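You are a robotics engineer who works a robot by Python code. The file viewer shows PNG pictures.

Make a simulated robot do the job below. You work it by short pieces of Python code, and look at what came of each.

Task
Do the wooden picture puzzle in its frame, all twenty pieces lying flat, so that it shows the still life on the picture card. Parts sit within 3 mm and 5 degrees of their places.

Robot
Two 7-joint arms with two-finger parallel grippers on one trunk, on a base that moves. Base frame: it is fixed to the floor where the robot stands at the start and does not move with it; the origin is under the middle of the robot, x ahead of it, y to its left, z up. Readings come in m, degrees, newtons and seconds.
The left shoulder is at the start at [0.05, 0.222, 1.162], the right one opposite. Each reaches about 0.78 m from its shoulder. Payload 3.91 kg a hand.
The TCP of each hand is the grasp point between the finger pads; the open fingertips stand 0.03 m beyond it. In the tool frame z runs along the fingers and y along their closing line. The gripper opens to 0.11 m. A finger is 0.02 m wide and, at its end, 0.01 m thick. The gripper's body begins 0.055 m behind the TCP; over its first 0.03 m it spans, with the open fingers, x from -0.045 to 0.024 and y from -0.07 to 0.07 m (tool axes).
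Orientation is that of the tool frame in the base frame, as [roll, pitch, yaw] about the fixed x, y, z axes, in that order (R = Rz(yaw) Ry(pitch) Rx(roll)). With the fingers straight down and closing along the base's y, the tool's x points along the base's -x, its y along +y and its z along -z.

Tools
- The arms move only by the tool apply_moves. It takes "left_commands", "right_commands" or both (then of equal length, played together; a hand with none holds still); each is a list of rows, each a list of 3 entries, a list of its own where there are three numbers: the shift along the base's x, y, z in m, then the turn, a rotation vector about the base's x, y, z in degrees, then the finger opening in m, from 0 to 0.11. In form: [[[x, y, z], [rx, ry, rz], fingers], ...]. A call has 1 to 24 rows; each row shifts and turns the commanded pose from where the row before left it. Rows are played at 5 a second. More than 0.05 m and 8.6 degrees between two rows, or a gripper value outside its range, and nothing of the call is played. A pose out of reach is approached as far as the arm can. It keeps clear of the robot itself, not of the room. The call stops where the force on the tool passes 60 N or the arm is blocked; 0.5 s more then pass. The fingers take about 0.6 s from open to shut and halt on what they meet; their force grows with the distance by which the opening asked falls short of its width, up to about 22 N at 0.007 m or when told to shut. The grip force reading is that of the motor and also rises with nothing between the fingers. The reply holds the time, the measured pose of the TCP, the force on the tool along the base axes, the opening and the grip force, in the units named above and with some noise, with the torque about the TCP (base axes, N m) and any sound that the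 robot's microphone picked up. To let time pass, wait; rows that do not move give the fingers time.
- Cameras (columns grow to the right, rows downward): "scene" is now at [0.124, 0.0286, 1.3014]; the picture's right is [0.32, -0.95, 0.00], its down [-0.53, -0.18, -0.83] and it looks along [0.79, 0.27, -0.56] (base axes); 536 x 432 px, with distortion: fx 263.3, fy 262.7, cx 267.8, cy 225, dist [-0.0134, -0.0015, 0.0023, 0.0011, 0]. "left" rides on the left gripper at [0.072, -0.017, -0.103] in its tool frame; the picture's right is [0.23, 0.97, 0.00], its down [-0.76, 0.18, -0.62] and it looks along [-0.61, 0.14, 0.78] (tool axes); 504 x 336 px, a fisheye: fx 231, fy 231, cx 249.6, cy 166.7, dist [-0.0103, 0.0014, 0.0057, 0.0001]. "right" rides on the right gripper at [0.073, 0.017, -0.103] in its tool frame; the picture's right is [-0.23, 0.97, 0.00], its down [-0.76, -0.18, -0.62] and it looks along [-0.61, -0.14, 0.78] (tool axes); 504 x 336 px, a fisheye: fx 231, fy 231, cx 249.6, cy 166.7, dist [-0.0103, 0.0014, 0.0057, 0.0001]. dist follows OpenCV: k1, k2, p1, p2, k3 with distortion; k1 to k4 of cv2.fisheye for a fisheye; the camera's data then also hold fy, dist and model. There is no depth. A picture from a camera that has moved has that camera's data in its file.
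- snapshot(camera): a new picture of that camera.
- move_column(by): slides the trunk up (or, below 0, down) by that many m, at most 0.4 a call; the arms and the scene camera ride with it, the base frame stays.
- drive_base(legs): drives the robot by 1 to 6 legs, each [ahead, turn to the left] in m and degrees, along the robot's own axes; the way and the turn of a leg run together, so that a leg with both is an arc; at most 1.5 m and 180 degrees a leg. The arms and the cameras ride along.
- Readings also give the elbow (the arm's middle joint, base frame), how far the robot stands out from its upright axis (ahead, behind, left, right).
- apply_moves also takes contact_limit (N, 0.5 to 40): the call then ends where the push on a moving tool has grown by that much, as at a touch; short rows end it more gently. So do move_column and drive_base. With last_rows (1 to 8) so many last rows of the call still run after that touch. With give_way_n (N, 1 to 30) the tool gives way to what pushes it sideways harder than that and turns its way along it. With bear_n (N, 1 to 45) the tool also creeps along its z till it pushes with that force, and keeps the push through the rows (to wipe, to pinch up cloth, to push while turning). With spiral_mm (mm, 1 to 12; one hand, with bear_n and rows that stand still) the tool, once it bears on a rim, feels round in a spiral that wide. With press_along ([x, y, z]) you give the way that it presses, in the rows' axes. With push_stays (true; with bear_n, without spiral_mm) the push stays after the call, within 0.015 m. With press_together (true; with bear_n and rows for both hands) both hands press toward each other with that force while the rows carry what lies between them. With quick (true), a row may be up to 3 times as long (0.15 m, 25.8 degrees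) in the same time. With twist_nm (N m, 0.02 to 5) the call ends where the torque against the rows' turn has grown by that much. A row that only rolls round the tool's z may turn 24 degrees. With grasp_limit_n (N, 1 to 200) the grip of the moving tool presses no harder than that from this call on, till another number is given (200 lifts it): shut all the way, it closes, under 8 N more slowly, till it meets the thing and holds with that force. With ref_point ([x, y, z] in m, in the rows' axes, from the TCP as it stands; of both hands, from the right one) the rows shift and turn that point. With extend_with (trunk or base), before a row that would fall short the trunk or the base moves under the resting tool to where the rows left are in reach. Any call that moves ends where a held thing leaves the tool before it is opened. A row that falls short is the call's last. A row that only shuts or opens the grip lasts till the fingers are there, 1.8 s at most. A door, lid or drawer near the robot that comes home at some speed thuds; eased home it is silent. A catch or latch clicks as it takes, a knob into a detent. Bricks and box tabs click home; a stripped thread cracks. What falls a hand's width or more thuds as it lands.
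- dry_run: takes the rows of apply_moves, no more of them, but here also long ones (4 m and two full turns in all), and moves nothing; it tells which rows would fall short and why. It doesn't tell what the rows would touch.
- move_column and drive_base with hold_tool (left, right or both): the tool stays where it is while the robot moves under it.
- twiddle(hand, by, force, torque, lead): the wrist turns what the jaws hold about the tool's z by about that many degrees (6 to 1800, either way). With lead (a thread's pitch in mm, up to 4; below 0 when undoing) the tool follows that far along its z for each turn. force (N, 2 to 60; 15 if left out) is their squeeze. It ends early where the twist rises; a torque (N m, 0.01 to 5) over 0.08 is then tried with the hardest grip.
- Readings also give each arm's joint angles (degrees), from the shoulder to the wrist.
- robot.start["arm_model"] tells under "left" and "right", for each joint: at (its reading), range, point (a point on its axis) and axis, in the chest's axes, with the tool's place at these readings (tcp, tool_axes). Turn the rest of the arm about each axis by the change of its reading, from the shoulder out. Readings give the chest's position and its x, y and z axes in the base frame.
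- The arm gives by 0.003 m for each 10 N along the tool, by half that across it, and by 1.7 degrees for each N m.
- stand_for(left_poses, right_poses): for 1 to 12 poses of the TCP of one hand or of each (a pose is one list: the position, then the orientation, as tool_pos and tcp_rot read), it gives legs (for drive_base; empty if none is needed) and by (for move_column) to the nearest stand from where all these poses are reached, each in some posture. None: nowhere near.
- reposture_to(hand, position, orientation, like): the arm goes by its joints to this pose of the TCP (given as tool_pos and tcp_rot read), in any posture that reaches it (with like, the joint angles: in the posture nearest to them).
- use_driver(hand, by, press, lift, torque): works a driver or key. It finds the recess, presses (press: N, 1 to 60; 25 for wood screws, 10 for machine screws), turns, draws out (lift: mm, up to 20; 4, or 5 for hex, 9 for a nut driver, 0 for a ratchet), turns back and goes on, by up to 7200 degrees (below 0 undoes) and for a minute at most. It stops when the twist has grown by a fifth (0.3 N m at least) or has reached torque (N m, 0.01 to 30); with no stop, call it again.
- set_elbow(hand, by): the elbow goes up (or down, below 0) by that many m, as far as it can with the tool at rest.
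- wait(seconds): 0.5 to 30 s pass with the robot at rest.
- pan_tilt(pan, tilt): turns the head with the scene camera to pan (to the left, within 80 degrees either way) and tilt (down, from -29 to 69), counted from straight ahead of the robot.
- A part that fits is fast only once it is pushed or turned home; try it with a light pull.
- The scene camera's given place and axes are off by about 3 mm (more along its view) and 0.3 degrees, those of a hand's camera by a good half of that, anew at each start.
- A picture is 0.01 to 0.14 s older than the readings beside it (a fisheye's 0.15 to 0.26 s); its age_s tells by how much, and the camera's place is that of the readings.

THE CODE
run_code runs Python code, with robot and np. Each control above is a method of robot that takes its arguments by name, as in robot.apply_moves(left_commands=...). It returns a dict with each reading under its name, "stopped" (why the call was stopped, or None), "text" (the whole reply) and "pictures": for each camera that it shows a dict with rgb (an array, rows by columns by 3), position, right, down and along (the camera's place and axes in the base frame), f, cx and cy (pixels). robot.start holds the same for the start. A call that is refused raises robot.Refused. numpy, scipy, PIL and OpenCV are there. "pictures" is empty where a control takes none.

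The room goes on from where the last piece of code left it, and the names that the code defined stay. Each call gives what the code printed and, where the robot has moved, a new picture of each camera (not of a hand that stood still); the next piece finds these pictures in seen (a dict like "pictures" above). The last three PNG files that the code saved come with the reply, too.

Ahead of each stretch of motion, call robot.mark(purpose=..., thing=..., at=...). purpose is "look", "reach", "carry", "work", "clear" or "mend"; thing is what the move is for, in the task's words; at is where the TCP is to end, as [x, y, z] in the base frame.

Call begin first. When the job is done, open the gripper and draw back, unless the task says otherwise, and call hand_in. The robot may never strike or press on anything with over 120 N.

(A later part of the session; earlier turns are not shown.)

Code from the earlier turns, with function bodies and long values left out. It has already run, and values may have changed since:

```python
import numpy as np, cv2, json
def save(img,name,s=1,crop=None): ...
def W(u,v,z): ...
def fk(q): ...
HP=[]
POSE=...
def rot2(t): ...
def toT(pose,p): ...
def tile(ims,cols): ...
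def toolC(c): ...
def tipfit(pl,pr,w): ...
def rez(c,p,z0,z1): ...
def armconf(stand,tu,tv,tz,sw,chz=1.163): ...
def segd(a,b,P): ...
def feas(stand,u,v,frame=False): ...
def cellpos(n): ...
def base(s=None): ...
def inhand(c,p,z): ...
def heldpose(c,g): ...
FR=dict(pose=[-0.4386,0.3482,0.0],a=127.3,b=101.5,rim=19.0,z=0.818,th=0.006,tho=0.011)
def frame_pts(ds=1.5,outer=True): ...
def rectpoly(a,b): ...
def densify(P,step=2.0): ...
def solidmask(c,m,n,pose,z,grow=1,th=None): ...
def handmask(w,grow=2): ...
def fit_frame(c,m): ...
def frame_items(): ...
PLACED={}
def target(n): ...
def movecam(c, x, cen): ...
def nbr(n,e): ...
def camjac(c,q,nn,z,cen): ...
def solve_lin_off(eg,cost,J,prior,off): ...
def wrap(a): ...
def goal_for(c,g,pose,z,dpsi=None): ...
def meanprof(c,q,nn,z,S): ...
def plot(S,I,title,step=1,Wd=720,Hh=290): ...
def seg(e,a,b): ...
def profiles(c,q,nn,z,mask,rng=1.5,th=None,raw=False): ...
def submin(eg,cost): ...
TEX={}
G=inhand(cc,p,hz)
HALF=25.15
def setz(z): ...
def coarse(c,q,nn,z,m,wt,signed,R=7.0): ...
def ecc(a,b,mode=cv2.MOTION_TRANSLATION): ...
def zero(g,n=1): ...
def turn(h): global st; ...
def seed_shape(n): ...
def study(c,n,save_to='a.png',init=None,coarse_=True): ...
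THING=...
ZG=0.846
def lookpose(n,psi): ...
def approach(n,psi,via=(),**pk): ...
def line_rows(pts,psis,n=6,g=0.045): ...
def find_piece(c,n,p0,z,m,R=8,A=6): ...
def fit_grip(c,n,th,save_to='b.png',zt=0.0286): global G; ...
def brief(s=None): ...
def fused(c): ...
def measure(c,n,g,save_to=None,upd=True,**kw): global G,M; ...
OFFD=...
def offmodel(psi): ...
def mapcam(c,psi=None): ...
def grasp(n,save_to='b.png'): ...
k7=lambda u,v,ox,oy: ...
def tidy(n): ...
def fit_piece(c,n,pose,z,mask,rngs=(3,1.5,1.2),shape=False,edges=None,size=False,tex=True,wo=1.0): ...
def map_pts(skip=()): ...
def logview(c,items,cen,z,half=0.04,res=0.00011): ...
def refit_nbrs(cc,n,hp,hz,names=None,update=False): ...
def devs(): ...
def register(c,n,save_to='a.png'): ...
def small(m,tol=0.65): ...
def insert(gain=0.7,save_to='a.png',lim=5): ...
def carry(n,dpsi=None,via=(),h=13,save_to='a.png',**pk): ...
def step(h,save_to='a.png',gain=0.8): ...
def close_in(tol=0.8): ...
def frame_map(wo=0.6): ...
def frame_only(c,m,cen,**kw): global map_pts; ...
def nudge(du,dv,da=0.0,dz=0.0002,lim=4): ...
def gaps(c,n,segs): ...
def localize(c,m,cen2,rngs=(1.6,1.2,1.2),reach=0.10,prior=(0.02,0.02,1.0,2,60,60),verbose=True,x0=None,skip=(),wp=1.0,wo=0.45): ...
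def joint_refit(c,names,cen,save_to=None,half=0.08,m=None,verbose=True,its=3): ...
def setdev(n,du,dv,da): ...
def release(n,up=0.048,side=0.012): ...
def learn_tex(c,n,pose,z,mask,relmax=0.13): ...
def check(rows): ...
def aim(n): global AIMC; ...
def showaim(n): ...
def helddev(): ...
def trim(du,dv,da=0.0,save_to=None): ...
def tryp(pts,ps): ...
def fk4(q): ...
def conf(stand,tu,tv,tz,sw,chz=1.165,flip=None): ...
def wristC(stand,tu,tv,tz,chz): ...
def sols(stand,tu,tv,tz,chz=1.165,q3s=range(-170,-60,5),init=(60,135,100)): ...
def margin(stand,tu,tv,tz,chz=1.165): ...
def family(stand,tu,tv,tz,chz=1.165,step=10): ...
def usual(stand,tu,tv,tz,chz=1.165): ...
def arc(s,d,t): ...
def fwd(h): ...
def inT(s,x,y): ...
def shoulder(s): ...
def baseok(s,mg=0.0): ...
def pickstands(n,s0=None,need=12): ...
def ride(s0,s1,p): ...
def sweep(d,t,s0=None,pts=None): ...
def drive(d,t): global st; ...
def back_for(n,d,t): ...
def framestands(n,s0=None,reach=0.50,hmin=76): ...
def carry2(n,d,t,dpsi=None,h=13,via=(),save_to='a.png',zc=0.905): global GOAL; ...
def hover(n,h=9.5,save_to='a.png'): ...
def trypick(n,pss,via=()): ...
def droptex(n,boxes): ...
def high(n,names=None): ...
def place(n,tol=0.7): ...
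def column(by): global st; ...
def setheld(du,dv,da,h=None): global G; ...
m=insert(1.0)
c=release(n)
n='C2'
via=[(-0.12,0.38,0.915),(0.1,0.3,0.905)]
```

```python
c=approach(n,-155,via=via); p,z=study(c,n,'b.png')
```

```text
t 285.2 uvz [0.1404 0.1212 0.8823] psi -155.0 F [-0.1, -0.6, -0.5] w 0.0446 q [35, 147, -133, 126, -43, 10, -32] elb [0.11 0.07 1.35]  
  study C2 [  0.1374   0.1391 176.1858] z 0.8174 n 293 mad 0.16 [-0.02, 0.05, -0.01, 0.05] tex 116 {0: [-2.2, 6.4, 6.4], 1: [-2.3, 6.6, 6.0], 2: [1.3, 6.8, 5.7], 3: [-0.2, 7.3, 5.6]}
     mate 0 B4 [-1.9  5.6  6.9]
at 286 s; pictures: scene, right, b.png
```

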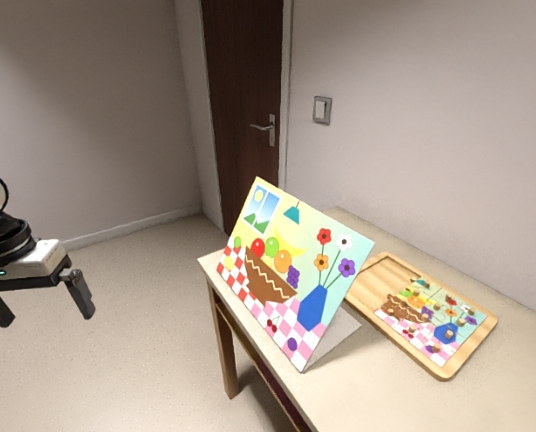

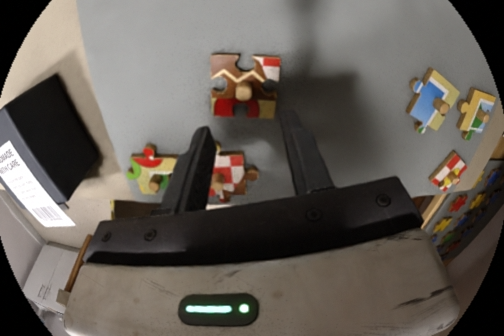

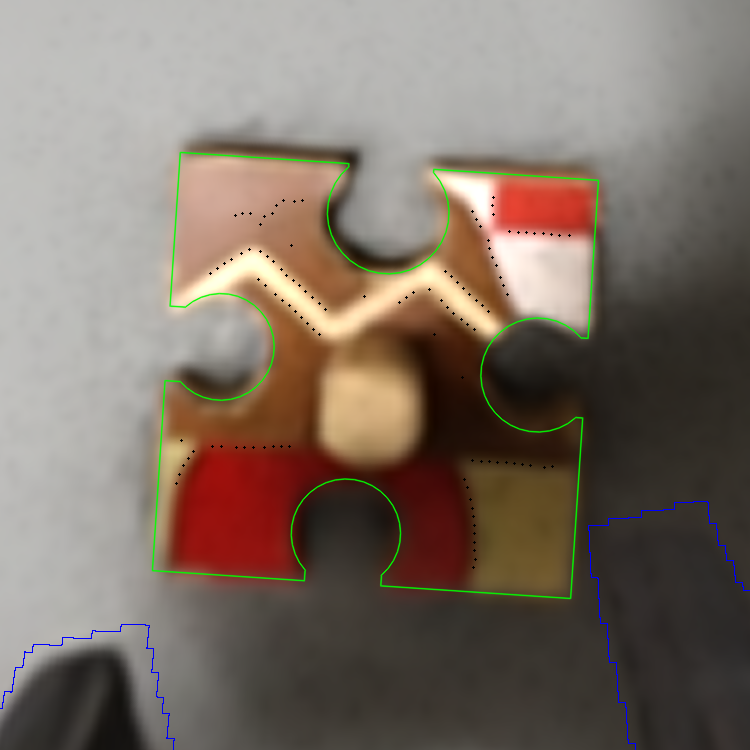

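```python
droptex(n,[(228,192,310,232),(285,238,298,252),(455,370,470,385),(428,328,440,340)])
pg=grasp(n)
d=wrap(target(n)[2]-pg[2]); d=d if d>0 else d+360; print('dpsi',d)
m=carry(n,dpsi=d,via=[(0.1,0.31,0.905),(-0.12,0.41,0.905)],h=12)
refit_nbrs(m['cc'],n,m['p'],m['hz'],['B4','A5','D3']); showaim(n); print(helddev())
```

```text
tex 103
t 288.6 uvz [0.1398 0.1337 0.8453] psi -155.4 F [0.4, -0.6, -0.8] w 0.0299 q [38, 138, -136, 122, -42, 5, -29] elb [0.11 0.1  1.32] stopped in row 9 (right hand): the force on the tool changed by as much as  
  grasp touched True dz -0.7
t 289.6 uvz [0.1398 0.1336 0.8453] psi -155.4 F [-0.6, -0.1, -0.2] w 0.0107 q [38, 138, -136, 122, -42, 5, -29] elb [0.11 0.1  1.32]  
  G [ 4.24 -2.14 29.2 ] theta 175.94 half 25.13 n 195 45 mad 0.2 [-0.31, None, -0.02, 0.67]
dpsi 184.02853315166365
t 296.4 uvz [-0.4934  0.3271  0.8584] psi 28.6 F [0.4, -0.3, 0.1] w 0.0107 q [59, 38, -49, 55, -121, 92, -124] elb [-0.22  0.22  1.05]  
  reading-goal [ 0.5 -0.4  1.8]
loc [0.9 1. ] [ 0.98  0.76 -0.23 -0.11  0.17 -0.1 ] sd [0.05 0.07 0.07] A1t:97/-0.07 A4t:61/0.01 A5:35/0.30 A5t:48/-0.26 B1t:34/-0.12 B2t:87/0.01 B3t:78/-0.11 B4t:99/0.07 B5t:53/-0.11 C1t:95/-0.08 C3t:119/0.06 D3t:45/0.03 F2:92/-0.06 F3:37/-0.51 F4:58/-0.05 F6:44/0.09
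  shift [ 0.04 -1.69  1.54] half 24.7 n 214 57 | ERR [ 1.71 -0.61  1.49] height 13.54
     nbr B4 moved [0. 0. 0.] dev [-0.01  0.26 -0.87] n 315 96 [-0.04, -0.43, None, -0.55]
     nbr A5 moved [-0.19  0.1  -0.29] dev [ 0.06  0.25 -0.59] n 284 48 [0.28, -0.28, 0.09, 0.03]
     nbr D3 moved [ 0.21 -0.09  0.04] dev [ 0.76  0.01 -0.31] n 234 47 [0.0, -0.15, None, -0.83]
aim [-0.12  0.62 -0.02] clearance 0.74
[1.58 0.01 1.47]
at 297 s; pictures: scene, right, b.png, a.png
```

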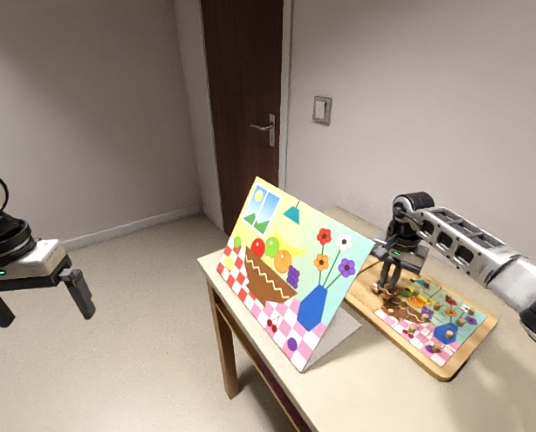

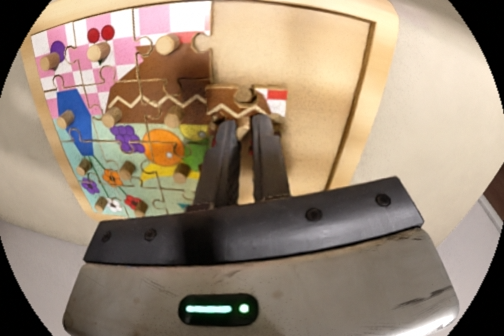

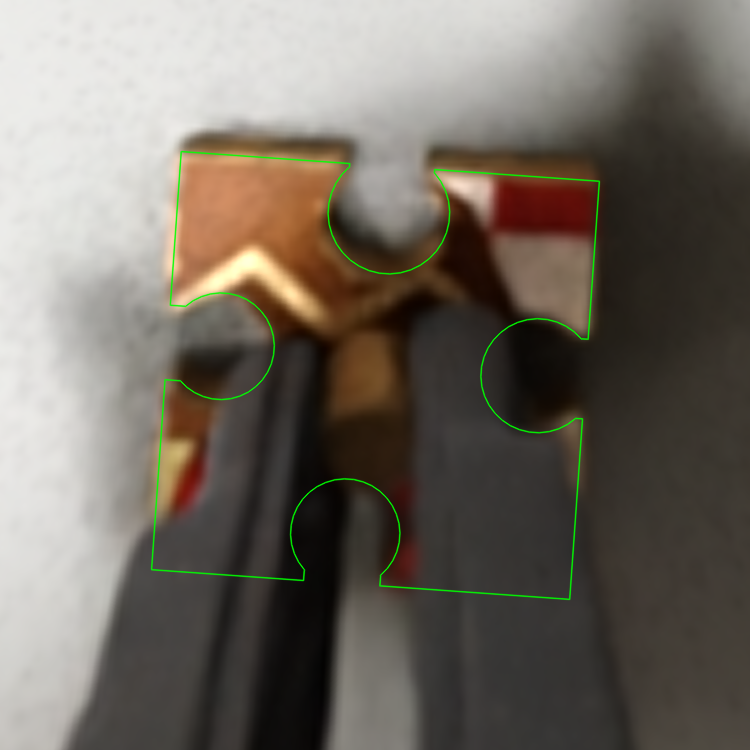

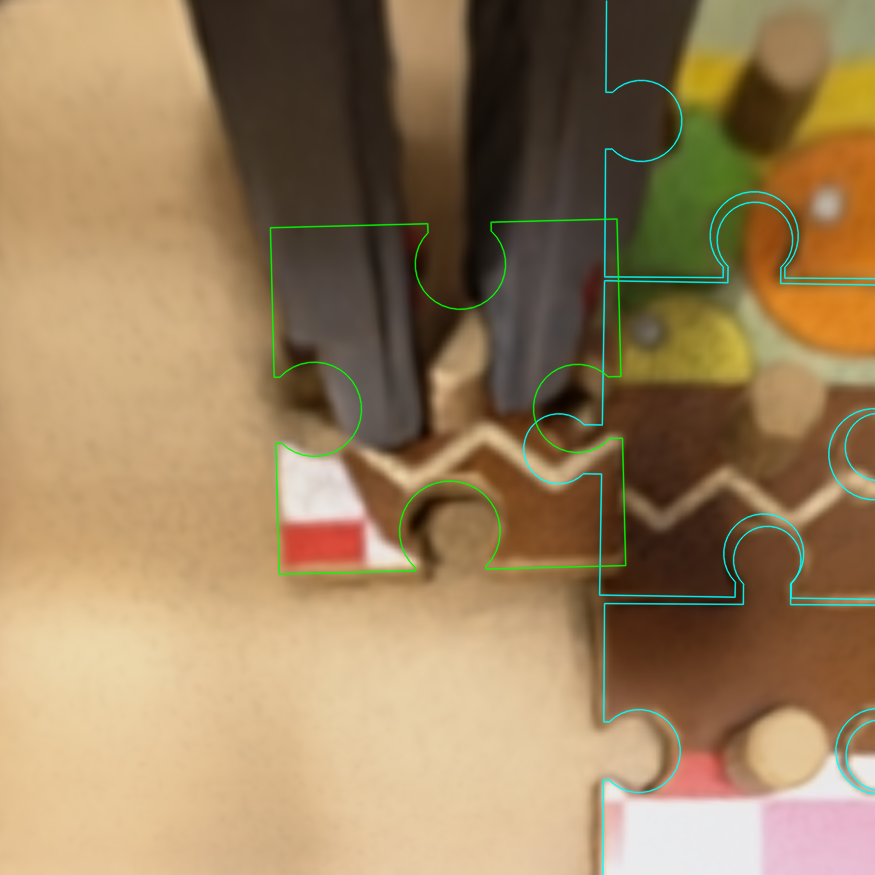

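```python
cc=m['cc']; t=np.array(target(n)); f=lambda p:np.round((np.array(p)-t)*[1e3,1e3,1],2)
p_old=list(np.array(m['p'])-np.array([0.04e-3,-1.69e-3,1.54])); mk=handmask(0.011,1)
for start in (p_old,m['p']):
    pa,ia=fit_piece(cc,n,start,m['hz'],mk,rngs=(1.5,1.2,1.0),edges=[]); print('tex',f(pa),ia['n'],ia['mad'])
    pb,ib=fit_piece(cc,n,pa,m['hz'],mk,rngs=(1.2,1.0),size=True); print('all',f(pb),ib['n'],ib['mad'],ib['half'],ib['per'])
im=logview(cc,[(n,pa,m['hz'])],pa,m['hz'],half=0.04,res=0.0001)
for q in toT(pa,TEX[n][0]): cv2.circle(im,(int((q[0]-pa[0]+0.04)/0.0001),int((pa[1]+0.04-q[1])/0.0001)),1,(0,0,0),-1)
save(im,'b.png')
```

```text
tex [1.7  0.29 0.8 ] 56 0.11
all [1.62 0.   1.36] 212 0.25 24.72 [0.49, None, -0.05, 0.91]
tex [1.67 0.27 0.87] 56 0.12
all [1.62 0.   1.36] 212 0.25 24.72 [0.49, None, -0.05, 0.91]
at 297 s; pictures: b.png
```

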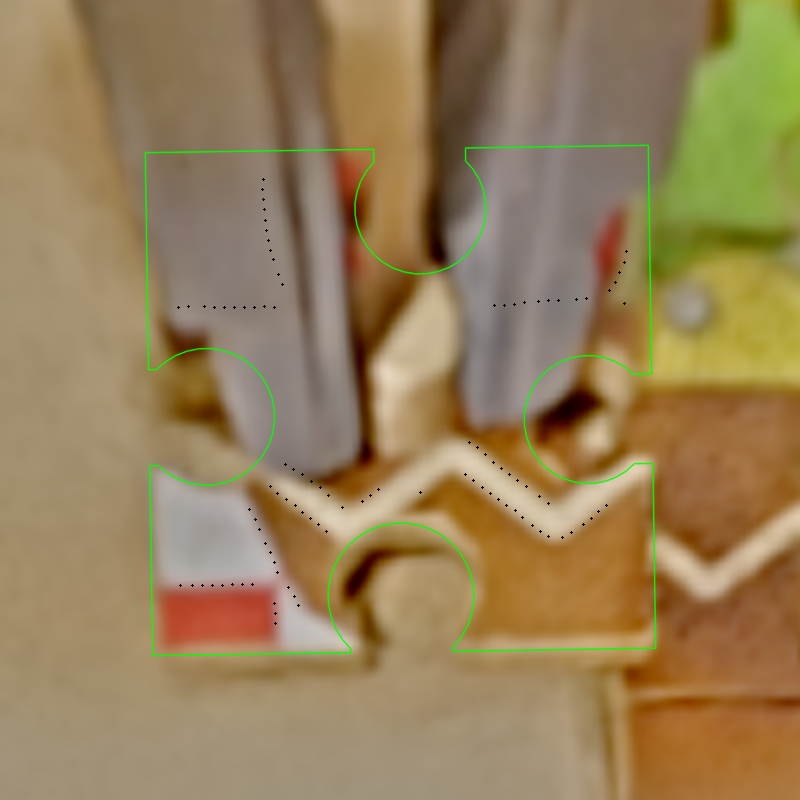

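```python
def side(cs,box=(195,75,305,160),s=6):
    ims=[]
    for c_ in cs:
        x0,y0,x1,y1=box; im=np.clip(c_['rgb'][y0:y1,x0:x1],0,255); im=255*(im/np.percentile(im,99.5)).clip(0,1)**0.7
        im=cv2.resize(im.astype(np.float32),None,fx=s,fy=s,interpolation=cv2.INTER_CUBIC).clip(0,255).astype(np.uint8).copy()
        for y in range(0,im.shape[0],10*s): cv2.line(im,(0,y),(im.shape[1],y),(0,255,255),1)
        for x in range(0,im.shape[1],10*s): cv2.line(im,(x,0),(x,im.shape[0]),(0,255,255),1)
        ims.append(im)
    return np.hstack(ims)
print([c_['tag'] for c_ in HP[-3:]],[c_['w'] for c_ in HP[-3:]])
save(side(HP[-2:]),'b.png')
pa,ia=fit_piece(cc,n,pa,m['hz'],mk,rngs=(1.2,1.0),edges=[],size=True); print('tex',f(pa),ia['n'],ia['mad'],ia['half'])
```

```text
['C2 look', 'C2 gripped', 'C2 hover'] [0.0446, 0.0107, 0.0107]
tex [1.59 0.04 1.22] 57 0.05 24.71
at 297 s; pictures: b.png
```

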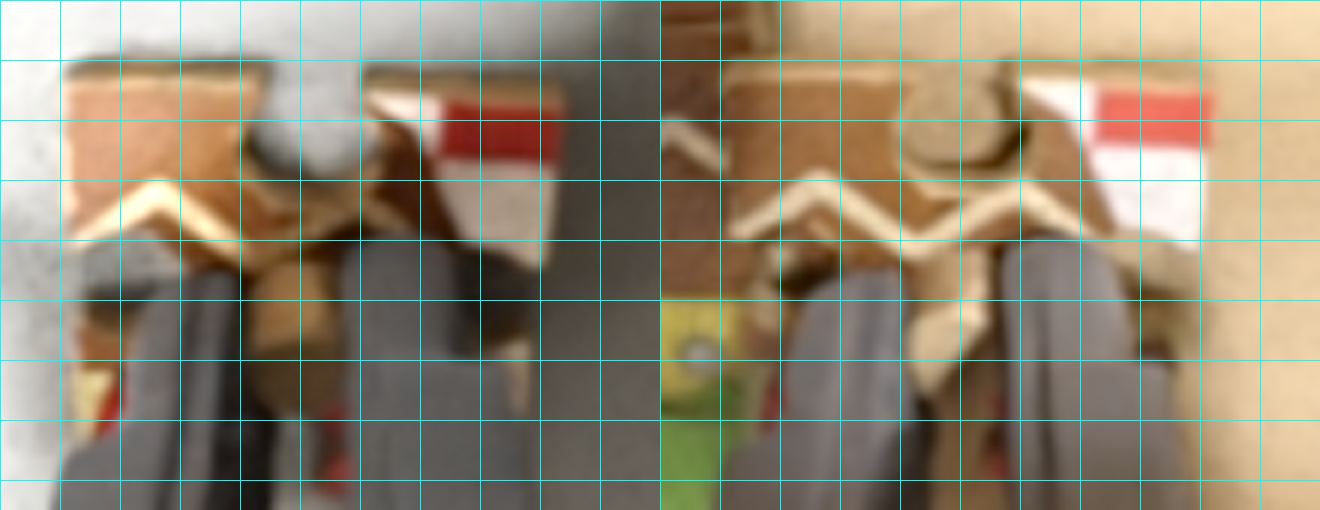

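```python
z2=m['hz']-0.0023; p2=rez(cc,[pa[0],pa[1],pa[2]],m['hz'],z2); G=inhand(cc,p2,z2); G['name']=n
m=measure(HP[-1],n,G,None); print(helddev(),G['p']*1e3)
m=step(8.0); print(helddev()); showaim(n)
```

```text
loc [0.8 0.9] [ 0.95  0.73 -0.24 -0.1   0.16 -0.12] sd [0.05 0.07 0.07] A1t:97/-0.07 A4t:61/0.01 A5:35/0.32 A5t:48/-0.27 B1t:34/-0.13 B2t:87/-0.01 B3t:78/-0.10 B4t:99/0.06 B5t:53/-0.14 C1t:95/-0.11 C3t:119/0.05 D3t:45/0.04 F2:92/-0.07 F3:37/-0.55 F4:58/-0.04 F6:44/0.08
  shift [ 0.01 -0.04  0.16] half 25.07 n 209 56 | ERR [1.67 0.6  1.33] height 11.22
[1.55 1.22 1.31] [ 4.6923 -2.0449 31.4981]
t 298.0 uvz [-0.4928  0.3281  0.8548] psi 27.8 F [0.2, -0.8, -1.2] w 0.0107 q [59, 37, -49, 55, -122, 91, -124] elb [-0.23  0.22  1.05]  
loc [ 0.3 -0.6] [-0.19 -0.66  0.54 -0.2   0.21 -0.11] sd [0.05 0.07 0.07] A1t:94/-0.11 A4t:67/-0.03 A5:35/0.67 A5t:47/-0.22 B1t:34/-0.11 B2t:86/0.07 B3t:77/-0.10 B4t:102/0.06 B5t:54/-0.03 C1t:93/-0.09 C3t:118/0.05 D3t:46/0.05 F2:90/-0.01 F3:36/-0.50 F4:58/-0.16 F6:44/0.12
  shift [-0.01  0.    0.01] half 25.07 n 209 56 | ERR [0.59 0.13 0.43] height 8.29
  asked [-1.27 -0.42 -3.22] got [-1.09 -0.47 -2.93]
[0.47 0.75 0.41]
aim [-0.12  0.62 -0.02] clearance 0.74
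at 298 s; pictures: scene, a.png
```

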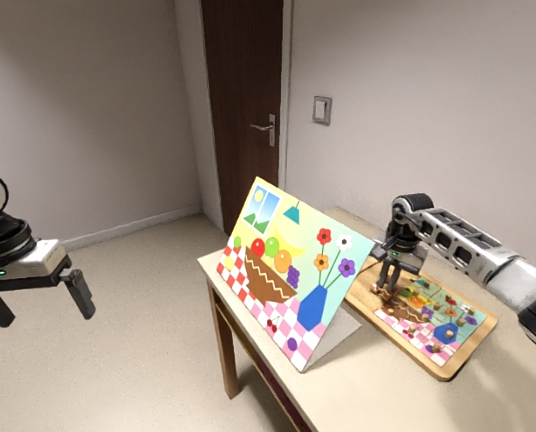

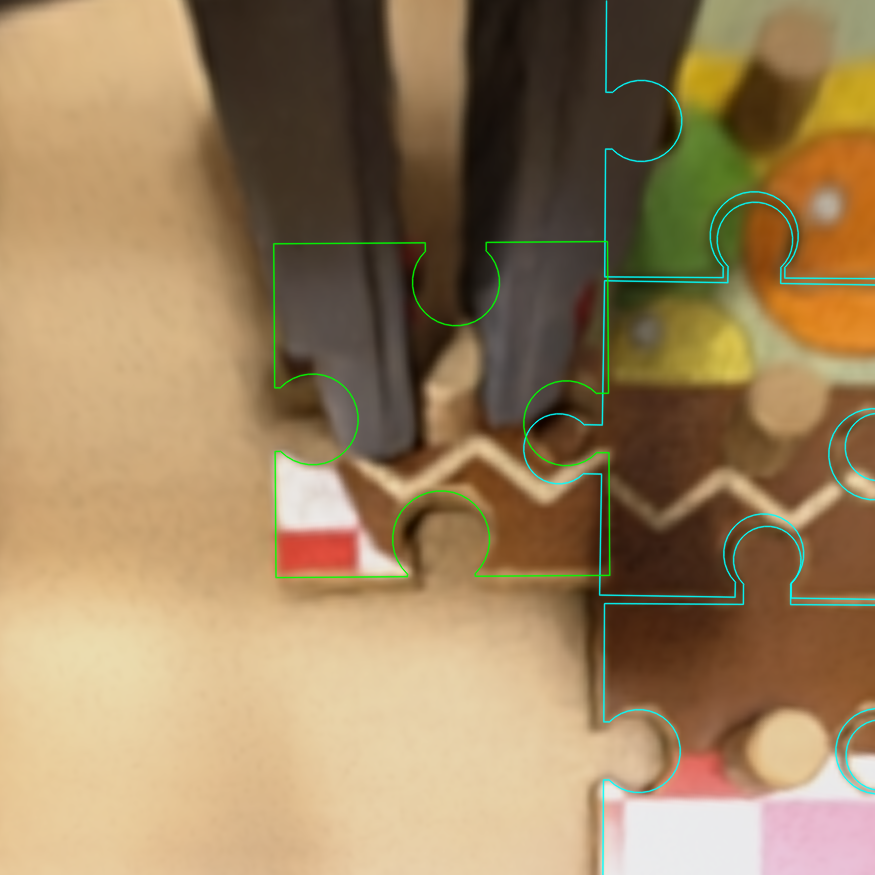

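```python
m=insert(1.0); print('  dev',helddev()); refit_nbrs(m['cc'],n,m['p'],m['hz'],['B4','A5','D3'])
```

```text
t 300.9 uvz [-0.4946  0.3281  0.8469] psi 27.3 F [-0.2, 0.2, -0.1] w 0.0107 q [58, 37, -50, 53, -122, 90, -124] elb [-0.22  0.22  1.05] stopped in row 9 (right hand): the force on the tool changed by as much as  
  sank 7.9 of 8.3
loc [0.8 0.2] [ 0.76 -0.49  0.31  0.11  0.14 -0.17] sd [0.06 0.07 0.07] A1t:96/-0.06 A4t:63/0.01 A5:35/0.48 A5t:47/0.01 B1t:34/-0.17 B2t:88/-0.12 B3t:73/0.03 B4t:104/0.13 B5t:42/-0.33 C1t:87/-0.50 C3t:119/0.02 D3t:44/-0.06 F2:85/0.07 F3:32/0.04 F4:55/-0.32 F6:41/-0.11
  shift [ 0.01 -0.05 -0.53] half 25.07 n 209 56 | ERR [ 0.26  0.42 -0.  ] height -0.07
  F [0.6, 0.2, 0.7] blocked False
  dev [ 0.14  1.03 -0.02]
     nbr B4 moved [ 0.49  0.17 -0.31] dev [ 0.47  0.43 -1.19] n 325 106 [0.12, 0.05, None, 0.53]
     nbr A5 moved [-0.12 -0.46  0.07] dev [ 0.13 -0.31 -0.23] n 294 48 [0.22, 0.02, 0.44, 0.09]
     nbr D3 moved [-0.21  0.35 -0.35] dev [ 0.34  0.45 -0.7 ] n 218 46 [-0.02, 0.14, None, -0.43]
at 301 s; pictures: scene, right, a.png
```

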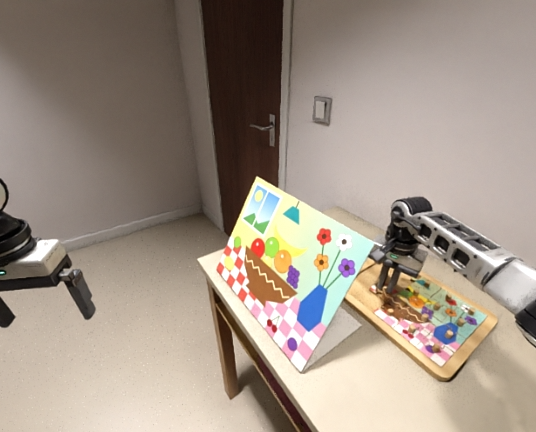

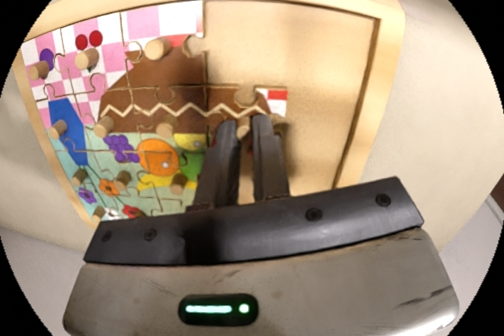

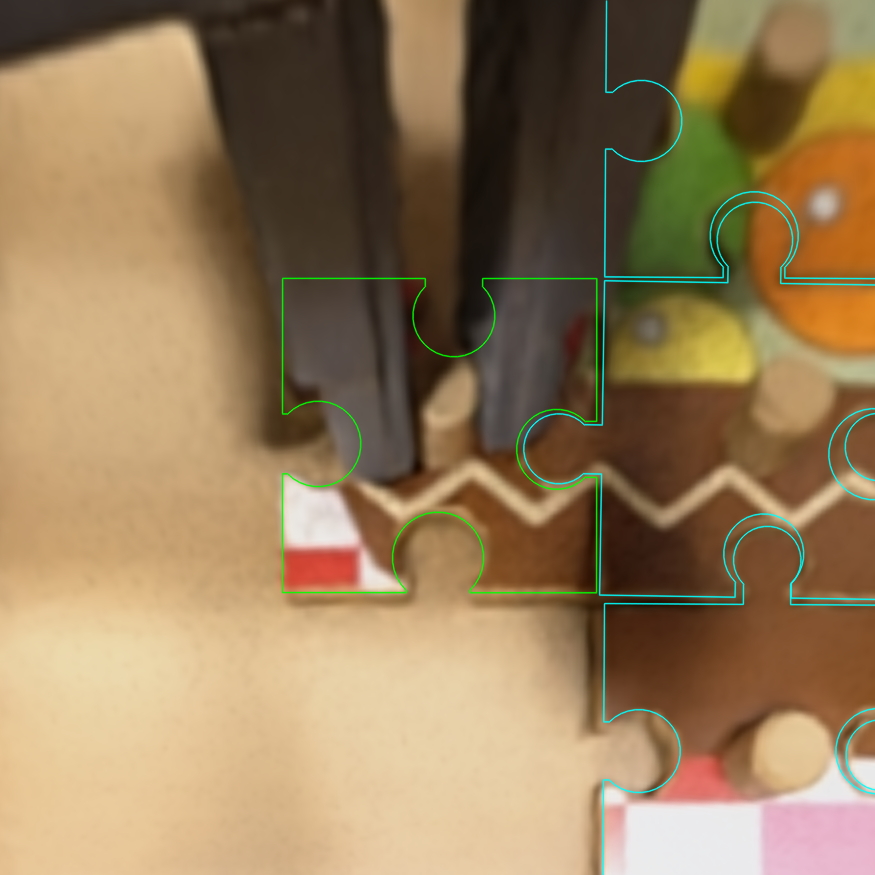

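```python
refit_nbrs(m['cc'],n,m['p'],m['hz'],['B4'],update=True); setdev('A5',0.18,-0.1,-0.3); setdev('D3',0.48,0.25,-0.45)
m=trim(0.0,-0.8,0.0,'a.png'); refit_nbrs(m['cc'],n,m['p'],m['hz'],['B4','A5','D3'])
```

```text
nbr B4 moved [ 0.49  0.17 -0.31] dev [ 0.47  0.43 -1.19] n 325 106 [0.12, 0.05, None, 0.53]
t 302.1 uvz [-0.4945  0.3286  0.8483] psi 27.3 F [1.6, 1.3, 1.9] w 0.0107 q [58, 37, -50, 54, -122, 90, -124] elb [-0.23  0.22  1.05]  
loc [ 0.6 -0.6] [ 0.54 -1.34 -0.29  0.23  0.34 -0.04] sd [0.05 0.07 0.07] A1t:89/0.00 A4t:65/0.05 A5:34/0.57 A5t:46/0.01 B1t:34/-0.17 B2t:85/-0.09 B3t:73/0.05 B4t:103/0.03 B5t:40/-0.31 C1t:84/-0.28 C3t:117/0.08 D3t:45/0.00 F2:84/-0.06 F3:37/-0.83 F4:56/-0.23 F6:41/0.21
  shift [ 0.   -0.06 -0.29] half 25.05 n 209 56 | ERR [-0.14 -0.84 -0.25] height 0.13
  dev [ 0.12  0.02 -0.23]
     nbr B4 moved [ 0.05  0.1  -0.  ] dev [ 0.52  0.52 -1.19] n 325 106 [0.09, -0.07, None, -0.21]
     nbr A5 moved [-0.05 -0.33  0.37] dev [ 0.13 -0.43  0.07] n 301 48 [0.19, 0.03, 0.61, 0.05]
     nbr D3 moved [ 0.04  0.36 -0.32] dev [ 0.52  0.61 -0.77] n 217 46 [-0.03, -1.2, None, -1.02]
at 303 s; pictures: scene, a.png
```

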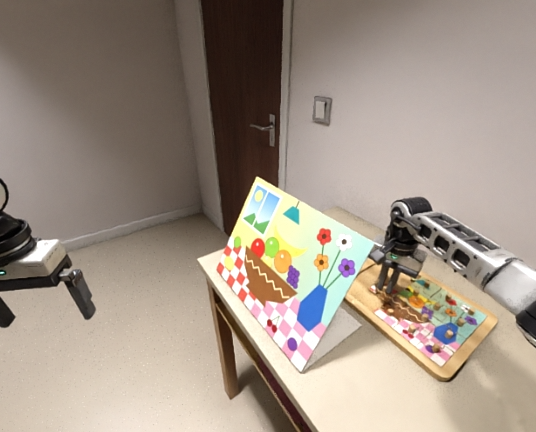

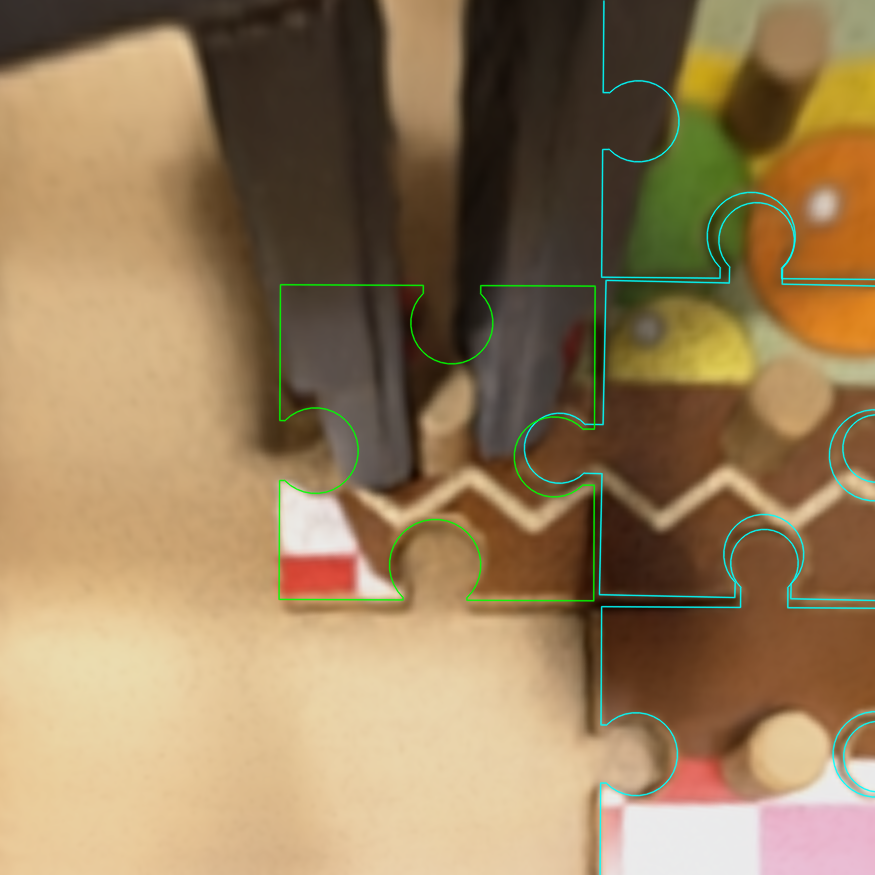

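```python
setdev('B4',0.45,0.45,-1.15); setdev('A5',0.15,-0.2,-0.2); setdev('D3',0.48,0.35,-0.5)
c=release(n); keepP=dict(PLACED); cc=register(c,n)
n='D2'; [print('  ',x) for x in pickstands(n)[:6]]
```

```text
t 304.1 uvz [-0.4813  0.3283  0.8938] psi 27.3 F [0.1, 1.1, 0.9] w 0.0501 q [60, 41, -48, 61, -119, 96, -121] elb [-0.21  0.23  1.06]  
loc [-0.5  0.8] [-0.49  0.87 -0.03 -0.28  0.23 -0.08] sd [0.09 0.06 0.12] A1t:99/-0.10 A4t:69/-0.23 A5:35/0.28 A5t:47/-0.00 B1t:34/-0.09 B2t:87/-0.09 B3t:81/-0.14 B4t:111/0.00 B5t:60/0.00 C1t:92/-0.25 C2:84/0.16 C2t:98/0.02 C3t:119/-0.09 D3:36/-0.03 D3t:20/0.05 D4:33/-0.23 D4t:44/-0.01 F2:85/0.04 F3:46/-0.05 F4:67/-0.35 F5:12/-0.76 F6:54/-0.02
  dev {'B4': [0.62, 1.29, -1.58], 'D3': [0.81, 0.63, -0.37], 'A5': [0.02, 0.62, -0.76], 'C2': [0.39, 1.22, -0.51]}
   (np.float64(1.88), np.float64(-0.375), 0, 13, [0.176, -0.411, 75.9])
   (np.float64(1.95), np.float64(-0.275), -20, 15, [0.06, -0.407, 55.9])
   (np.float64(1.96), np.float64(-0.25), -25, 16, [0.033, -0.401, 50.9])
   (np.float64(1.98), np.float64(-0.225), -30, 16, [0.006, -0.392, 45.9])
   (np.float64(2.04), np.float64(-0.35), -10, 18, [0.138, -0.426, 65.9])
   (np.float64(2.05), np.float64(-0.325), -15, 19, [0.109, -0.425, 60.9])
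at 305 s; pictures: scene, right, a.png
```

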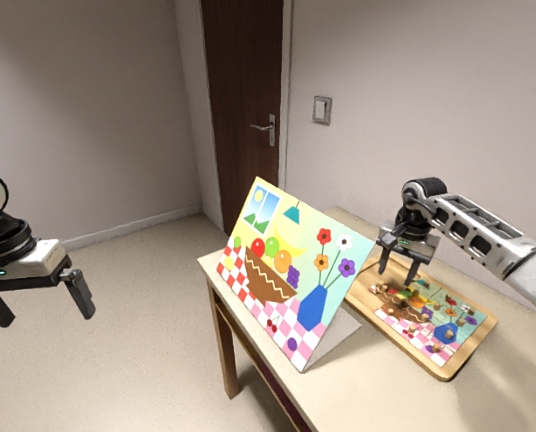

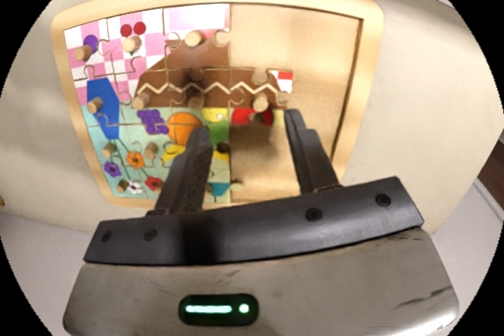

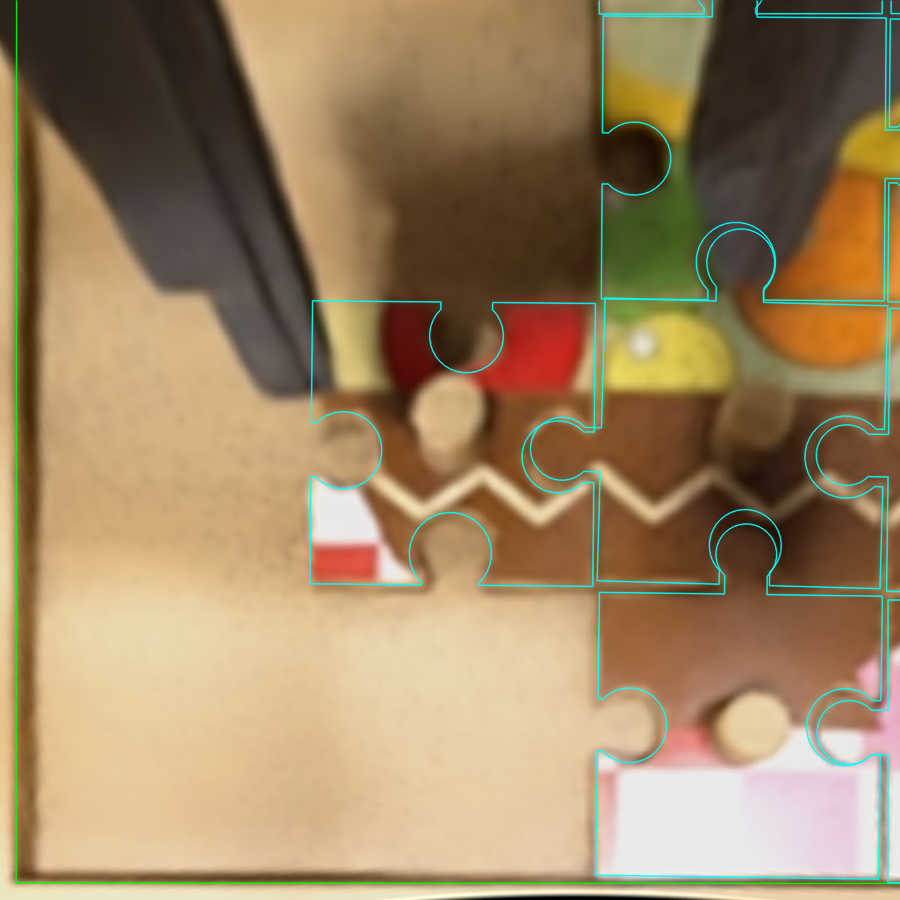

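```python
def seams(cc,lst,save_to='b.png'):
    S=np.arange(-5,6,0.1); ims=[]
    for b,e,a0,a1 in lst:
        t=target(b); R=rot2(90*e); ys=np.arange(a0,a1,0.3); q=toT(t,np.stack([np.full_like(ys,HALF),ys],-1)@R.T); nn=np.tile(rot2(t[2])@R@[1,0],(len(ys),1))
        I,tt=meanprof(cc,q,nn,FR['z'],S); ims.append(plot(S,I*230/I.max(),'%s edge %d %d tan %.2f'%(b,e,a0,tt),1))
    save(tile(ims,2),save_to)
cc=joint_refit(c,list(PLACED),np.array(FR['pose'][:2])+[0,-0.03],'a.png',half=0.135,its=3)
seams(cc,[('A5',3,-20,-2),('A4',3,-20,0),('B3',3,-10,10),('D2',3,-15,15),('C2',3,10,22),('C2',3,-22,-10)])
```

```text
loc [-0.5  0.6] [-0.44  0.67  0.19 -0.25  0.18 -0.05] sd [0.09 0.07 0.1 ] A1t:100/-0.04 A4t:70/-0.11 A5:35/0.34 A5t:48/-0.01 B1t:35/-0.06 B2t:86/-0.08 B3t:82/0.02 B4t:111/0.00 B5t:61/0.02 C1t:92/-0.10 C2:84/0.18 C2t:99/0.03 C3t:118/-0.00 D3:36/0.00 D3t:20/0.03 D4:34/-0.29 D4t:44/-0.02 F2:85/0.02 F3:46/-0.05 F4:67/-0.26 F5:12/-0.74 F6:54/0.02
  dev {'B3': [0.26, -0.7, -0.26], 'A4': [0.64, 0.12, -0.13], 'A1': [0.35, -0.21, 0.62], 'C3': [0.65, 0.43, -0.9], 'B2': [0.22, 0.33, -0.19], 'B1': [0.65, 1.02, -0.17], 'C1': [0.52, -0.03, 0.23], 'B4': [0.72, 1.4, -1.54], 'B5': [0.9, 0.2, -0.1], 'D3': [0.9, 0.79, -0.3], 'D4': [0.22, 0.2, 0.1], 'A5': [0.16, 0.66, -0.74], 'C2': [0.44, 1.32, -0.49]}
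at 305 s; pictures: a.png, b.png
```

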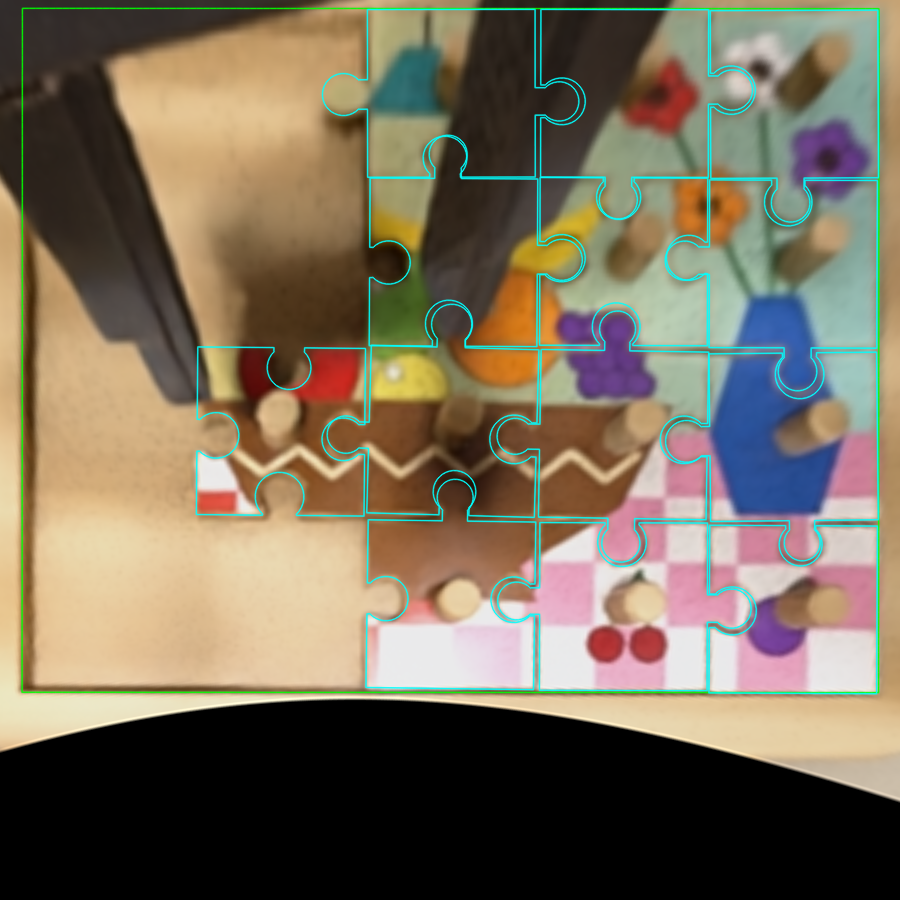

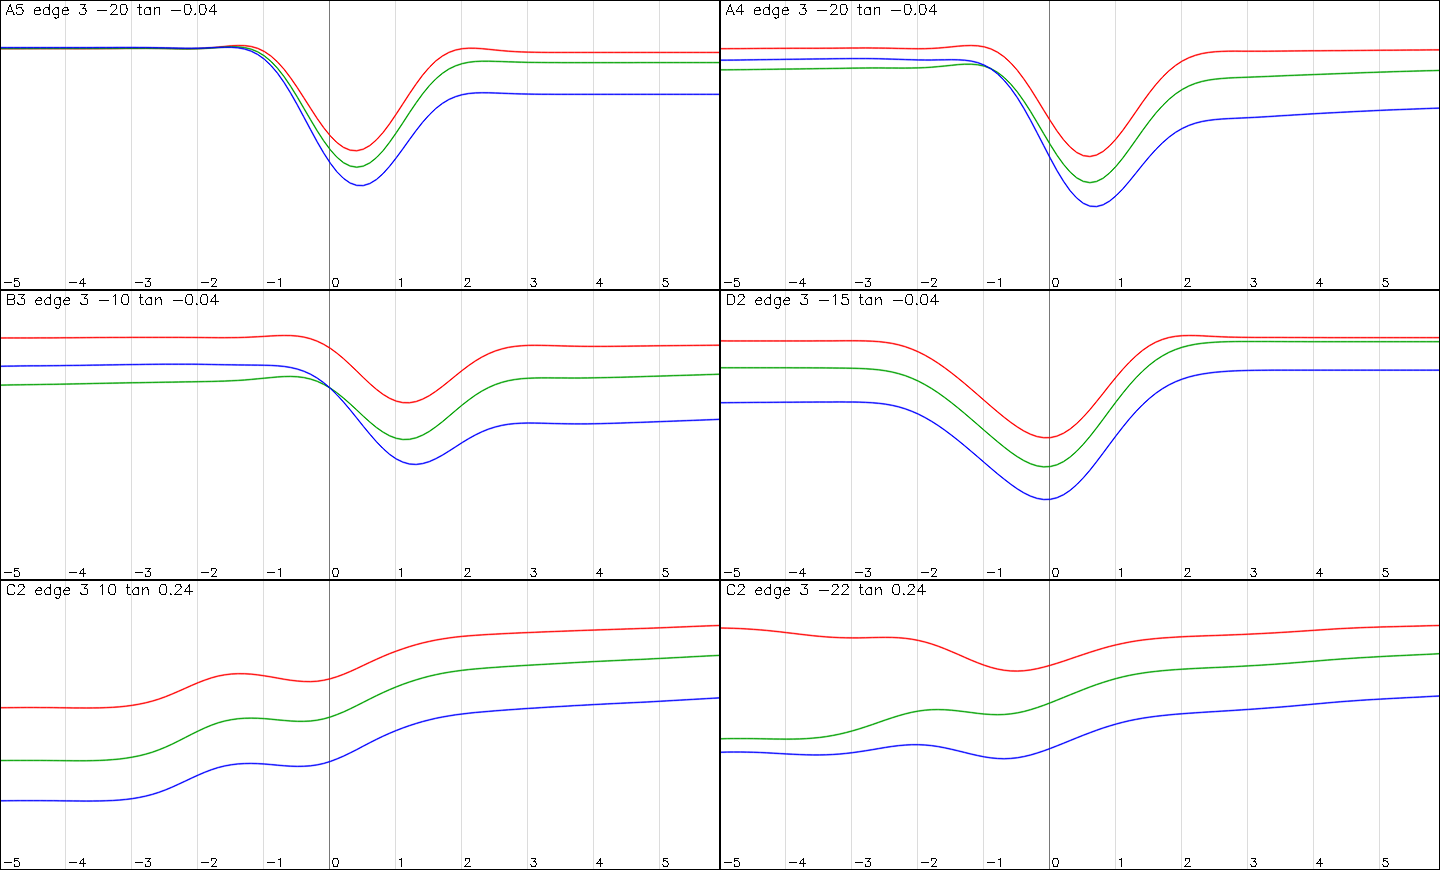

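```python
for b,v in dict(A5=(0.15,0.3,-0.5),B4=(0.6,1.0,-1.35),C2=(0.35,1.0,-0.4),D3=(0.75,0.55,-0.35),C3=(0.55,0.15,-0.8),B1=(0.6,0.6,-0.3),A4=(0.5,-0.1,0),B3=(0.3,-0.6,-0.2),A1=(0.33,-0.35,0.45),B2=(0.2,0.15,-0.3),C1=(0.6,0,0.15)).items(): setdev(b,*v)
for d,t in ((-0.275,-20),(-0.25,-25)):
    print(d,t); sweep(d,t); s=arc(base(),d,t); print('  D2 maps to',np.round(ride(s,base(),POSE['D2']),3)); [print('   ',x) for x in framestands('D2',s,reach=0.445)[:4]]
```

```text
-0.275 -20
   [-0.101 -0.279 70.9  ] True {'hand': [-0.37, 0.32], 'elb': [-0.11, 0.2], 'left': [-0.62, -0.3]}
   [-0.043 -0.317 65.9  ] True {'hand': [-0.26, 0.3], 'elb': [-0.01, 0.16], 'left': [-0.56, -0.29]}
   [ 0.01 -0.36 60.9 ] True {'hand': [-0.15, 0.28], 'elb': [0.09, 0.11], 'left': [-0.51, -0.29]}
   [ 0.06  -0.407 55.9  ] True {'hand': [-0.05, 0.24], 'elb': [0.18, 0.06], 'left': [-0.45, -0.29]}
  D2 maps to [-0.268  0.2  ]
    (2.18, 0.31, 22.0, 0.443, [-0.192, -0.23, 77.9], [-0.147, -0.007])
    (2.21, 0.305, 24.0, 0.441, [-0.191, -0.237, 79.9], [-0.153, -0.013])
    (2.24, 0.3, 26.0, 0.441, [-0.189, -0.244, 81.9], [-0.159, -0.019])
    (2.27, 0.295, 28.0, 0.44, [-0.187, -0.252, 83.9], [-0.166, -0.025])
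-0.25 -25
   [-0.106 -0.276 69.65 ] True {'hand': [-0.36, 0.33], 'elb': [-0.1, 0.2], 'left': [-0.63, -0.28]}
   [-0.056 -0.312 63.4  ] True {'hand': [-0.24, 0.32], 'elb': [0.0, 0.16], 'left': [-0.58, -0.26]}
   [-0.009 -0.354 57.15 ] True {'hand': [-0.13, 0.29], 'elb': [0.1, 0.11], 'left': [-0.52, -0.25]}
   [ 0.033 -0.401 50.9  ] True {'hand': [-0.02, 0.25], 'elb': [0.19, 0.05], 'left': [-0.46, -0.24]}
  D2 maps to [-0.279  0.194]
    (2.2, 0.28, 28.0, 0.444, [-0.188, -0.233, 78.9], [-0.147, -0.009])
    (2.23, 0.275, 30.0, 0.443, [-0.187, -0.24, 80.9], [-0.153, -0.015])
    (2.26, 0.27, 32.0, 0.442, [-0.185, -0.247, 82.9], [-0.16, -0.021])
    (2.3, 0.265, 34.0, 0.442, [-0.183, -0.254, 84.9], [-0.166, -0.027])
at 305 s; pictures: none, as the robot has not moved
```

```python
back_for(n,-0.25,-25)
via=[(0.09,0.22,0.895)]
trypick(n,(-115,),via)
c=approach(n,-115,via=via); p,z=study(c,n,'b.png')
[print(x) for x in framestands(n,reach=0.445)[:6]]
```

```text
t 306.6 uvz [-0.0157  0.2551  0.8927] psi 2.1 F [0.6, -0.7, 0.0] w 0.0501 q [60, 41, -48, 62, -119, 96, -121] elb [0.19 0.06 1.06]  
   base [ 0.0344 -0.4012 50.7   ] wanted [ 0.0327 -0.4005 50.9   ] None
-115 16 every row is in reach
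t 310.2 uvz [0.1267 0.0367 0.8835] psi -114.9 F [0.6, 0.3, -0.4] w 0.045 q [11, 88, -31, 130, -105, 76, 29] elb [ 0.4  -0.02  1.15]  
  study D2 [  0.1098   0.0457 -87.3293] z 0.8176 n 277 mad 0.11 [-0.06, 0.08, -0.01, -0.0] tex 175 {0: [1.6, 5.5, 6.5], 1: [0.4, 6.2, 7.4], 2: [0.1, 5.8, 7.1]}
     mate 0 A5 [1.6 6.6 5.6]
     mate 1 C2 [0.2 7.3 5.6]
(2.23, 0.285, 28.0, 0.442, [-0.189, -0.23, 78.7], [-0.147, -0.007])
(2.26, 0.28, 30.0, 0.441, [-0.188, -0.238, 80.7], [-0.154, -0.013])
(2.29, 0.275, 32.0, 0.44, [-0.187, -0.245, 82.7], [-0.16, -0.019])
(2.3, 0.265, 34.0, 0.445, [-0.181, -0.254, 84.7], [-0.162, -0.027])
(2.33, 0.26, 36.0, 0.444, [-0.179, -0.261, 86.7], [-0.168, -0.034])
(2.36, 0.255, 38.0, 0.445, [-0.177, -0.268, 88.7], [-0.174, -0.04])
at 311 s; pictures: scene, right, left, b.png
```

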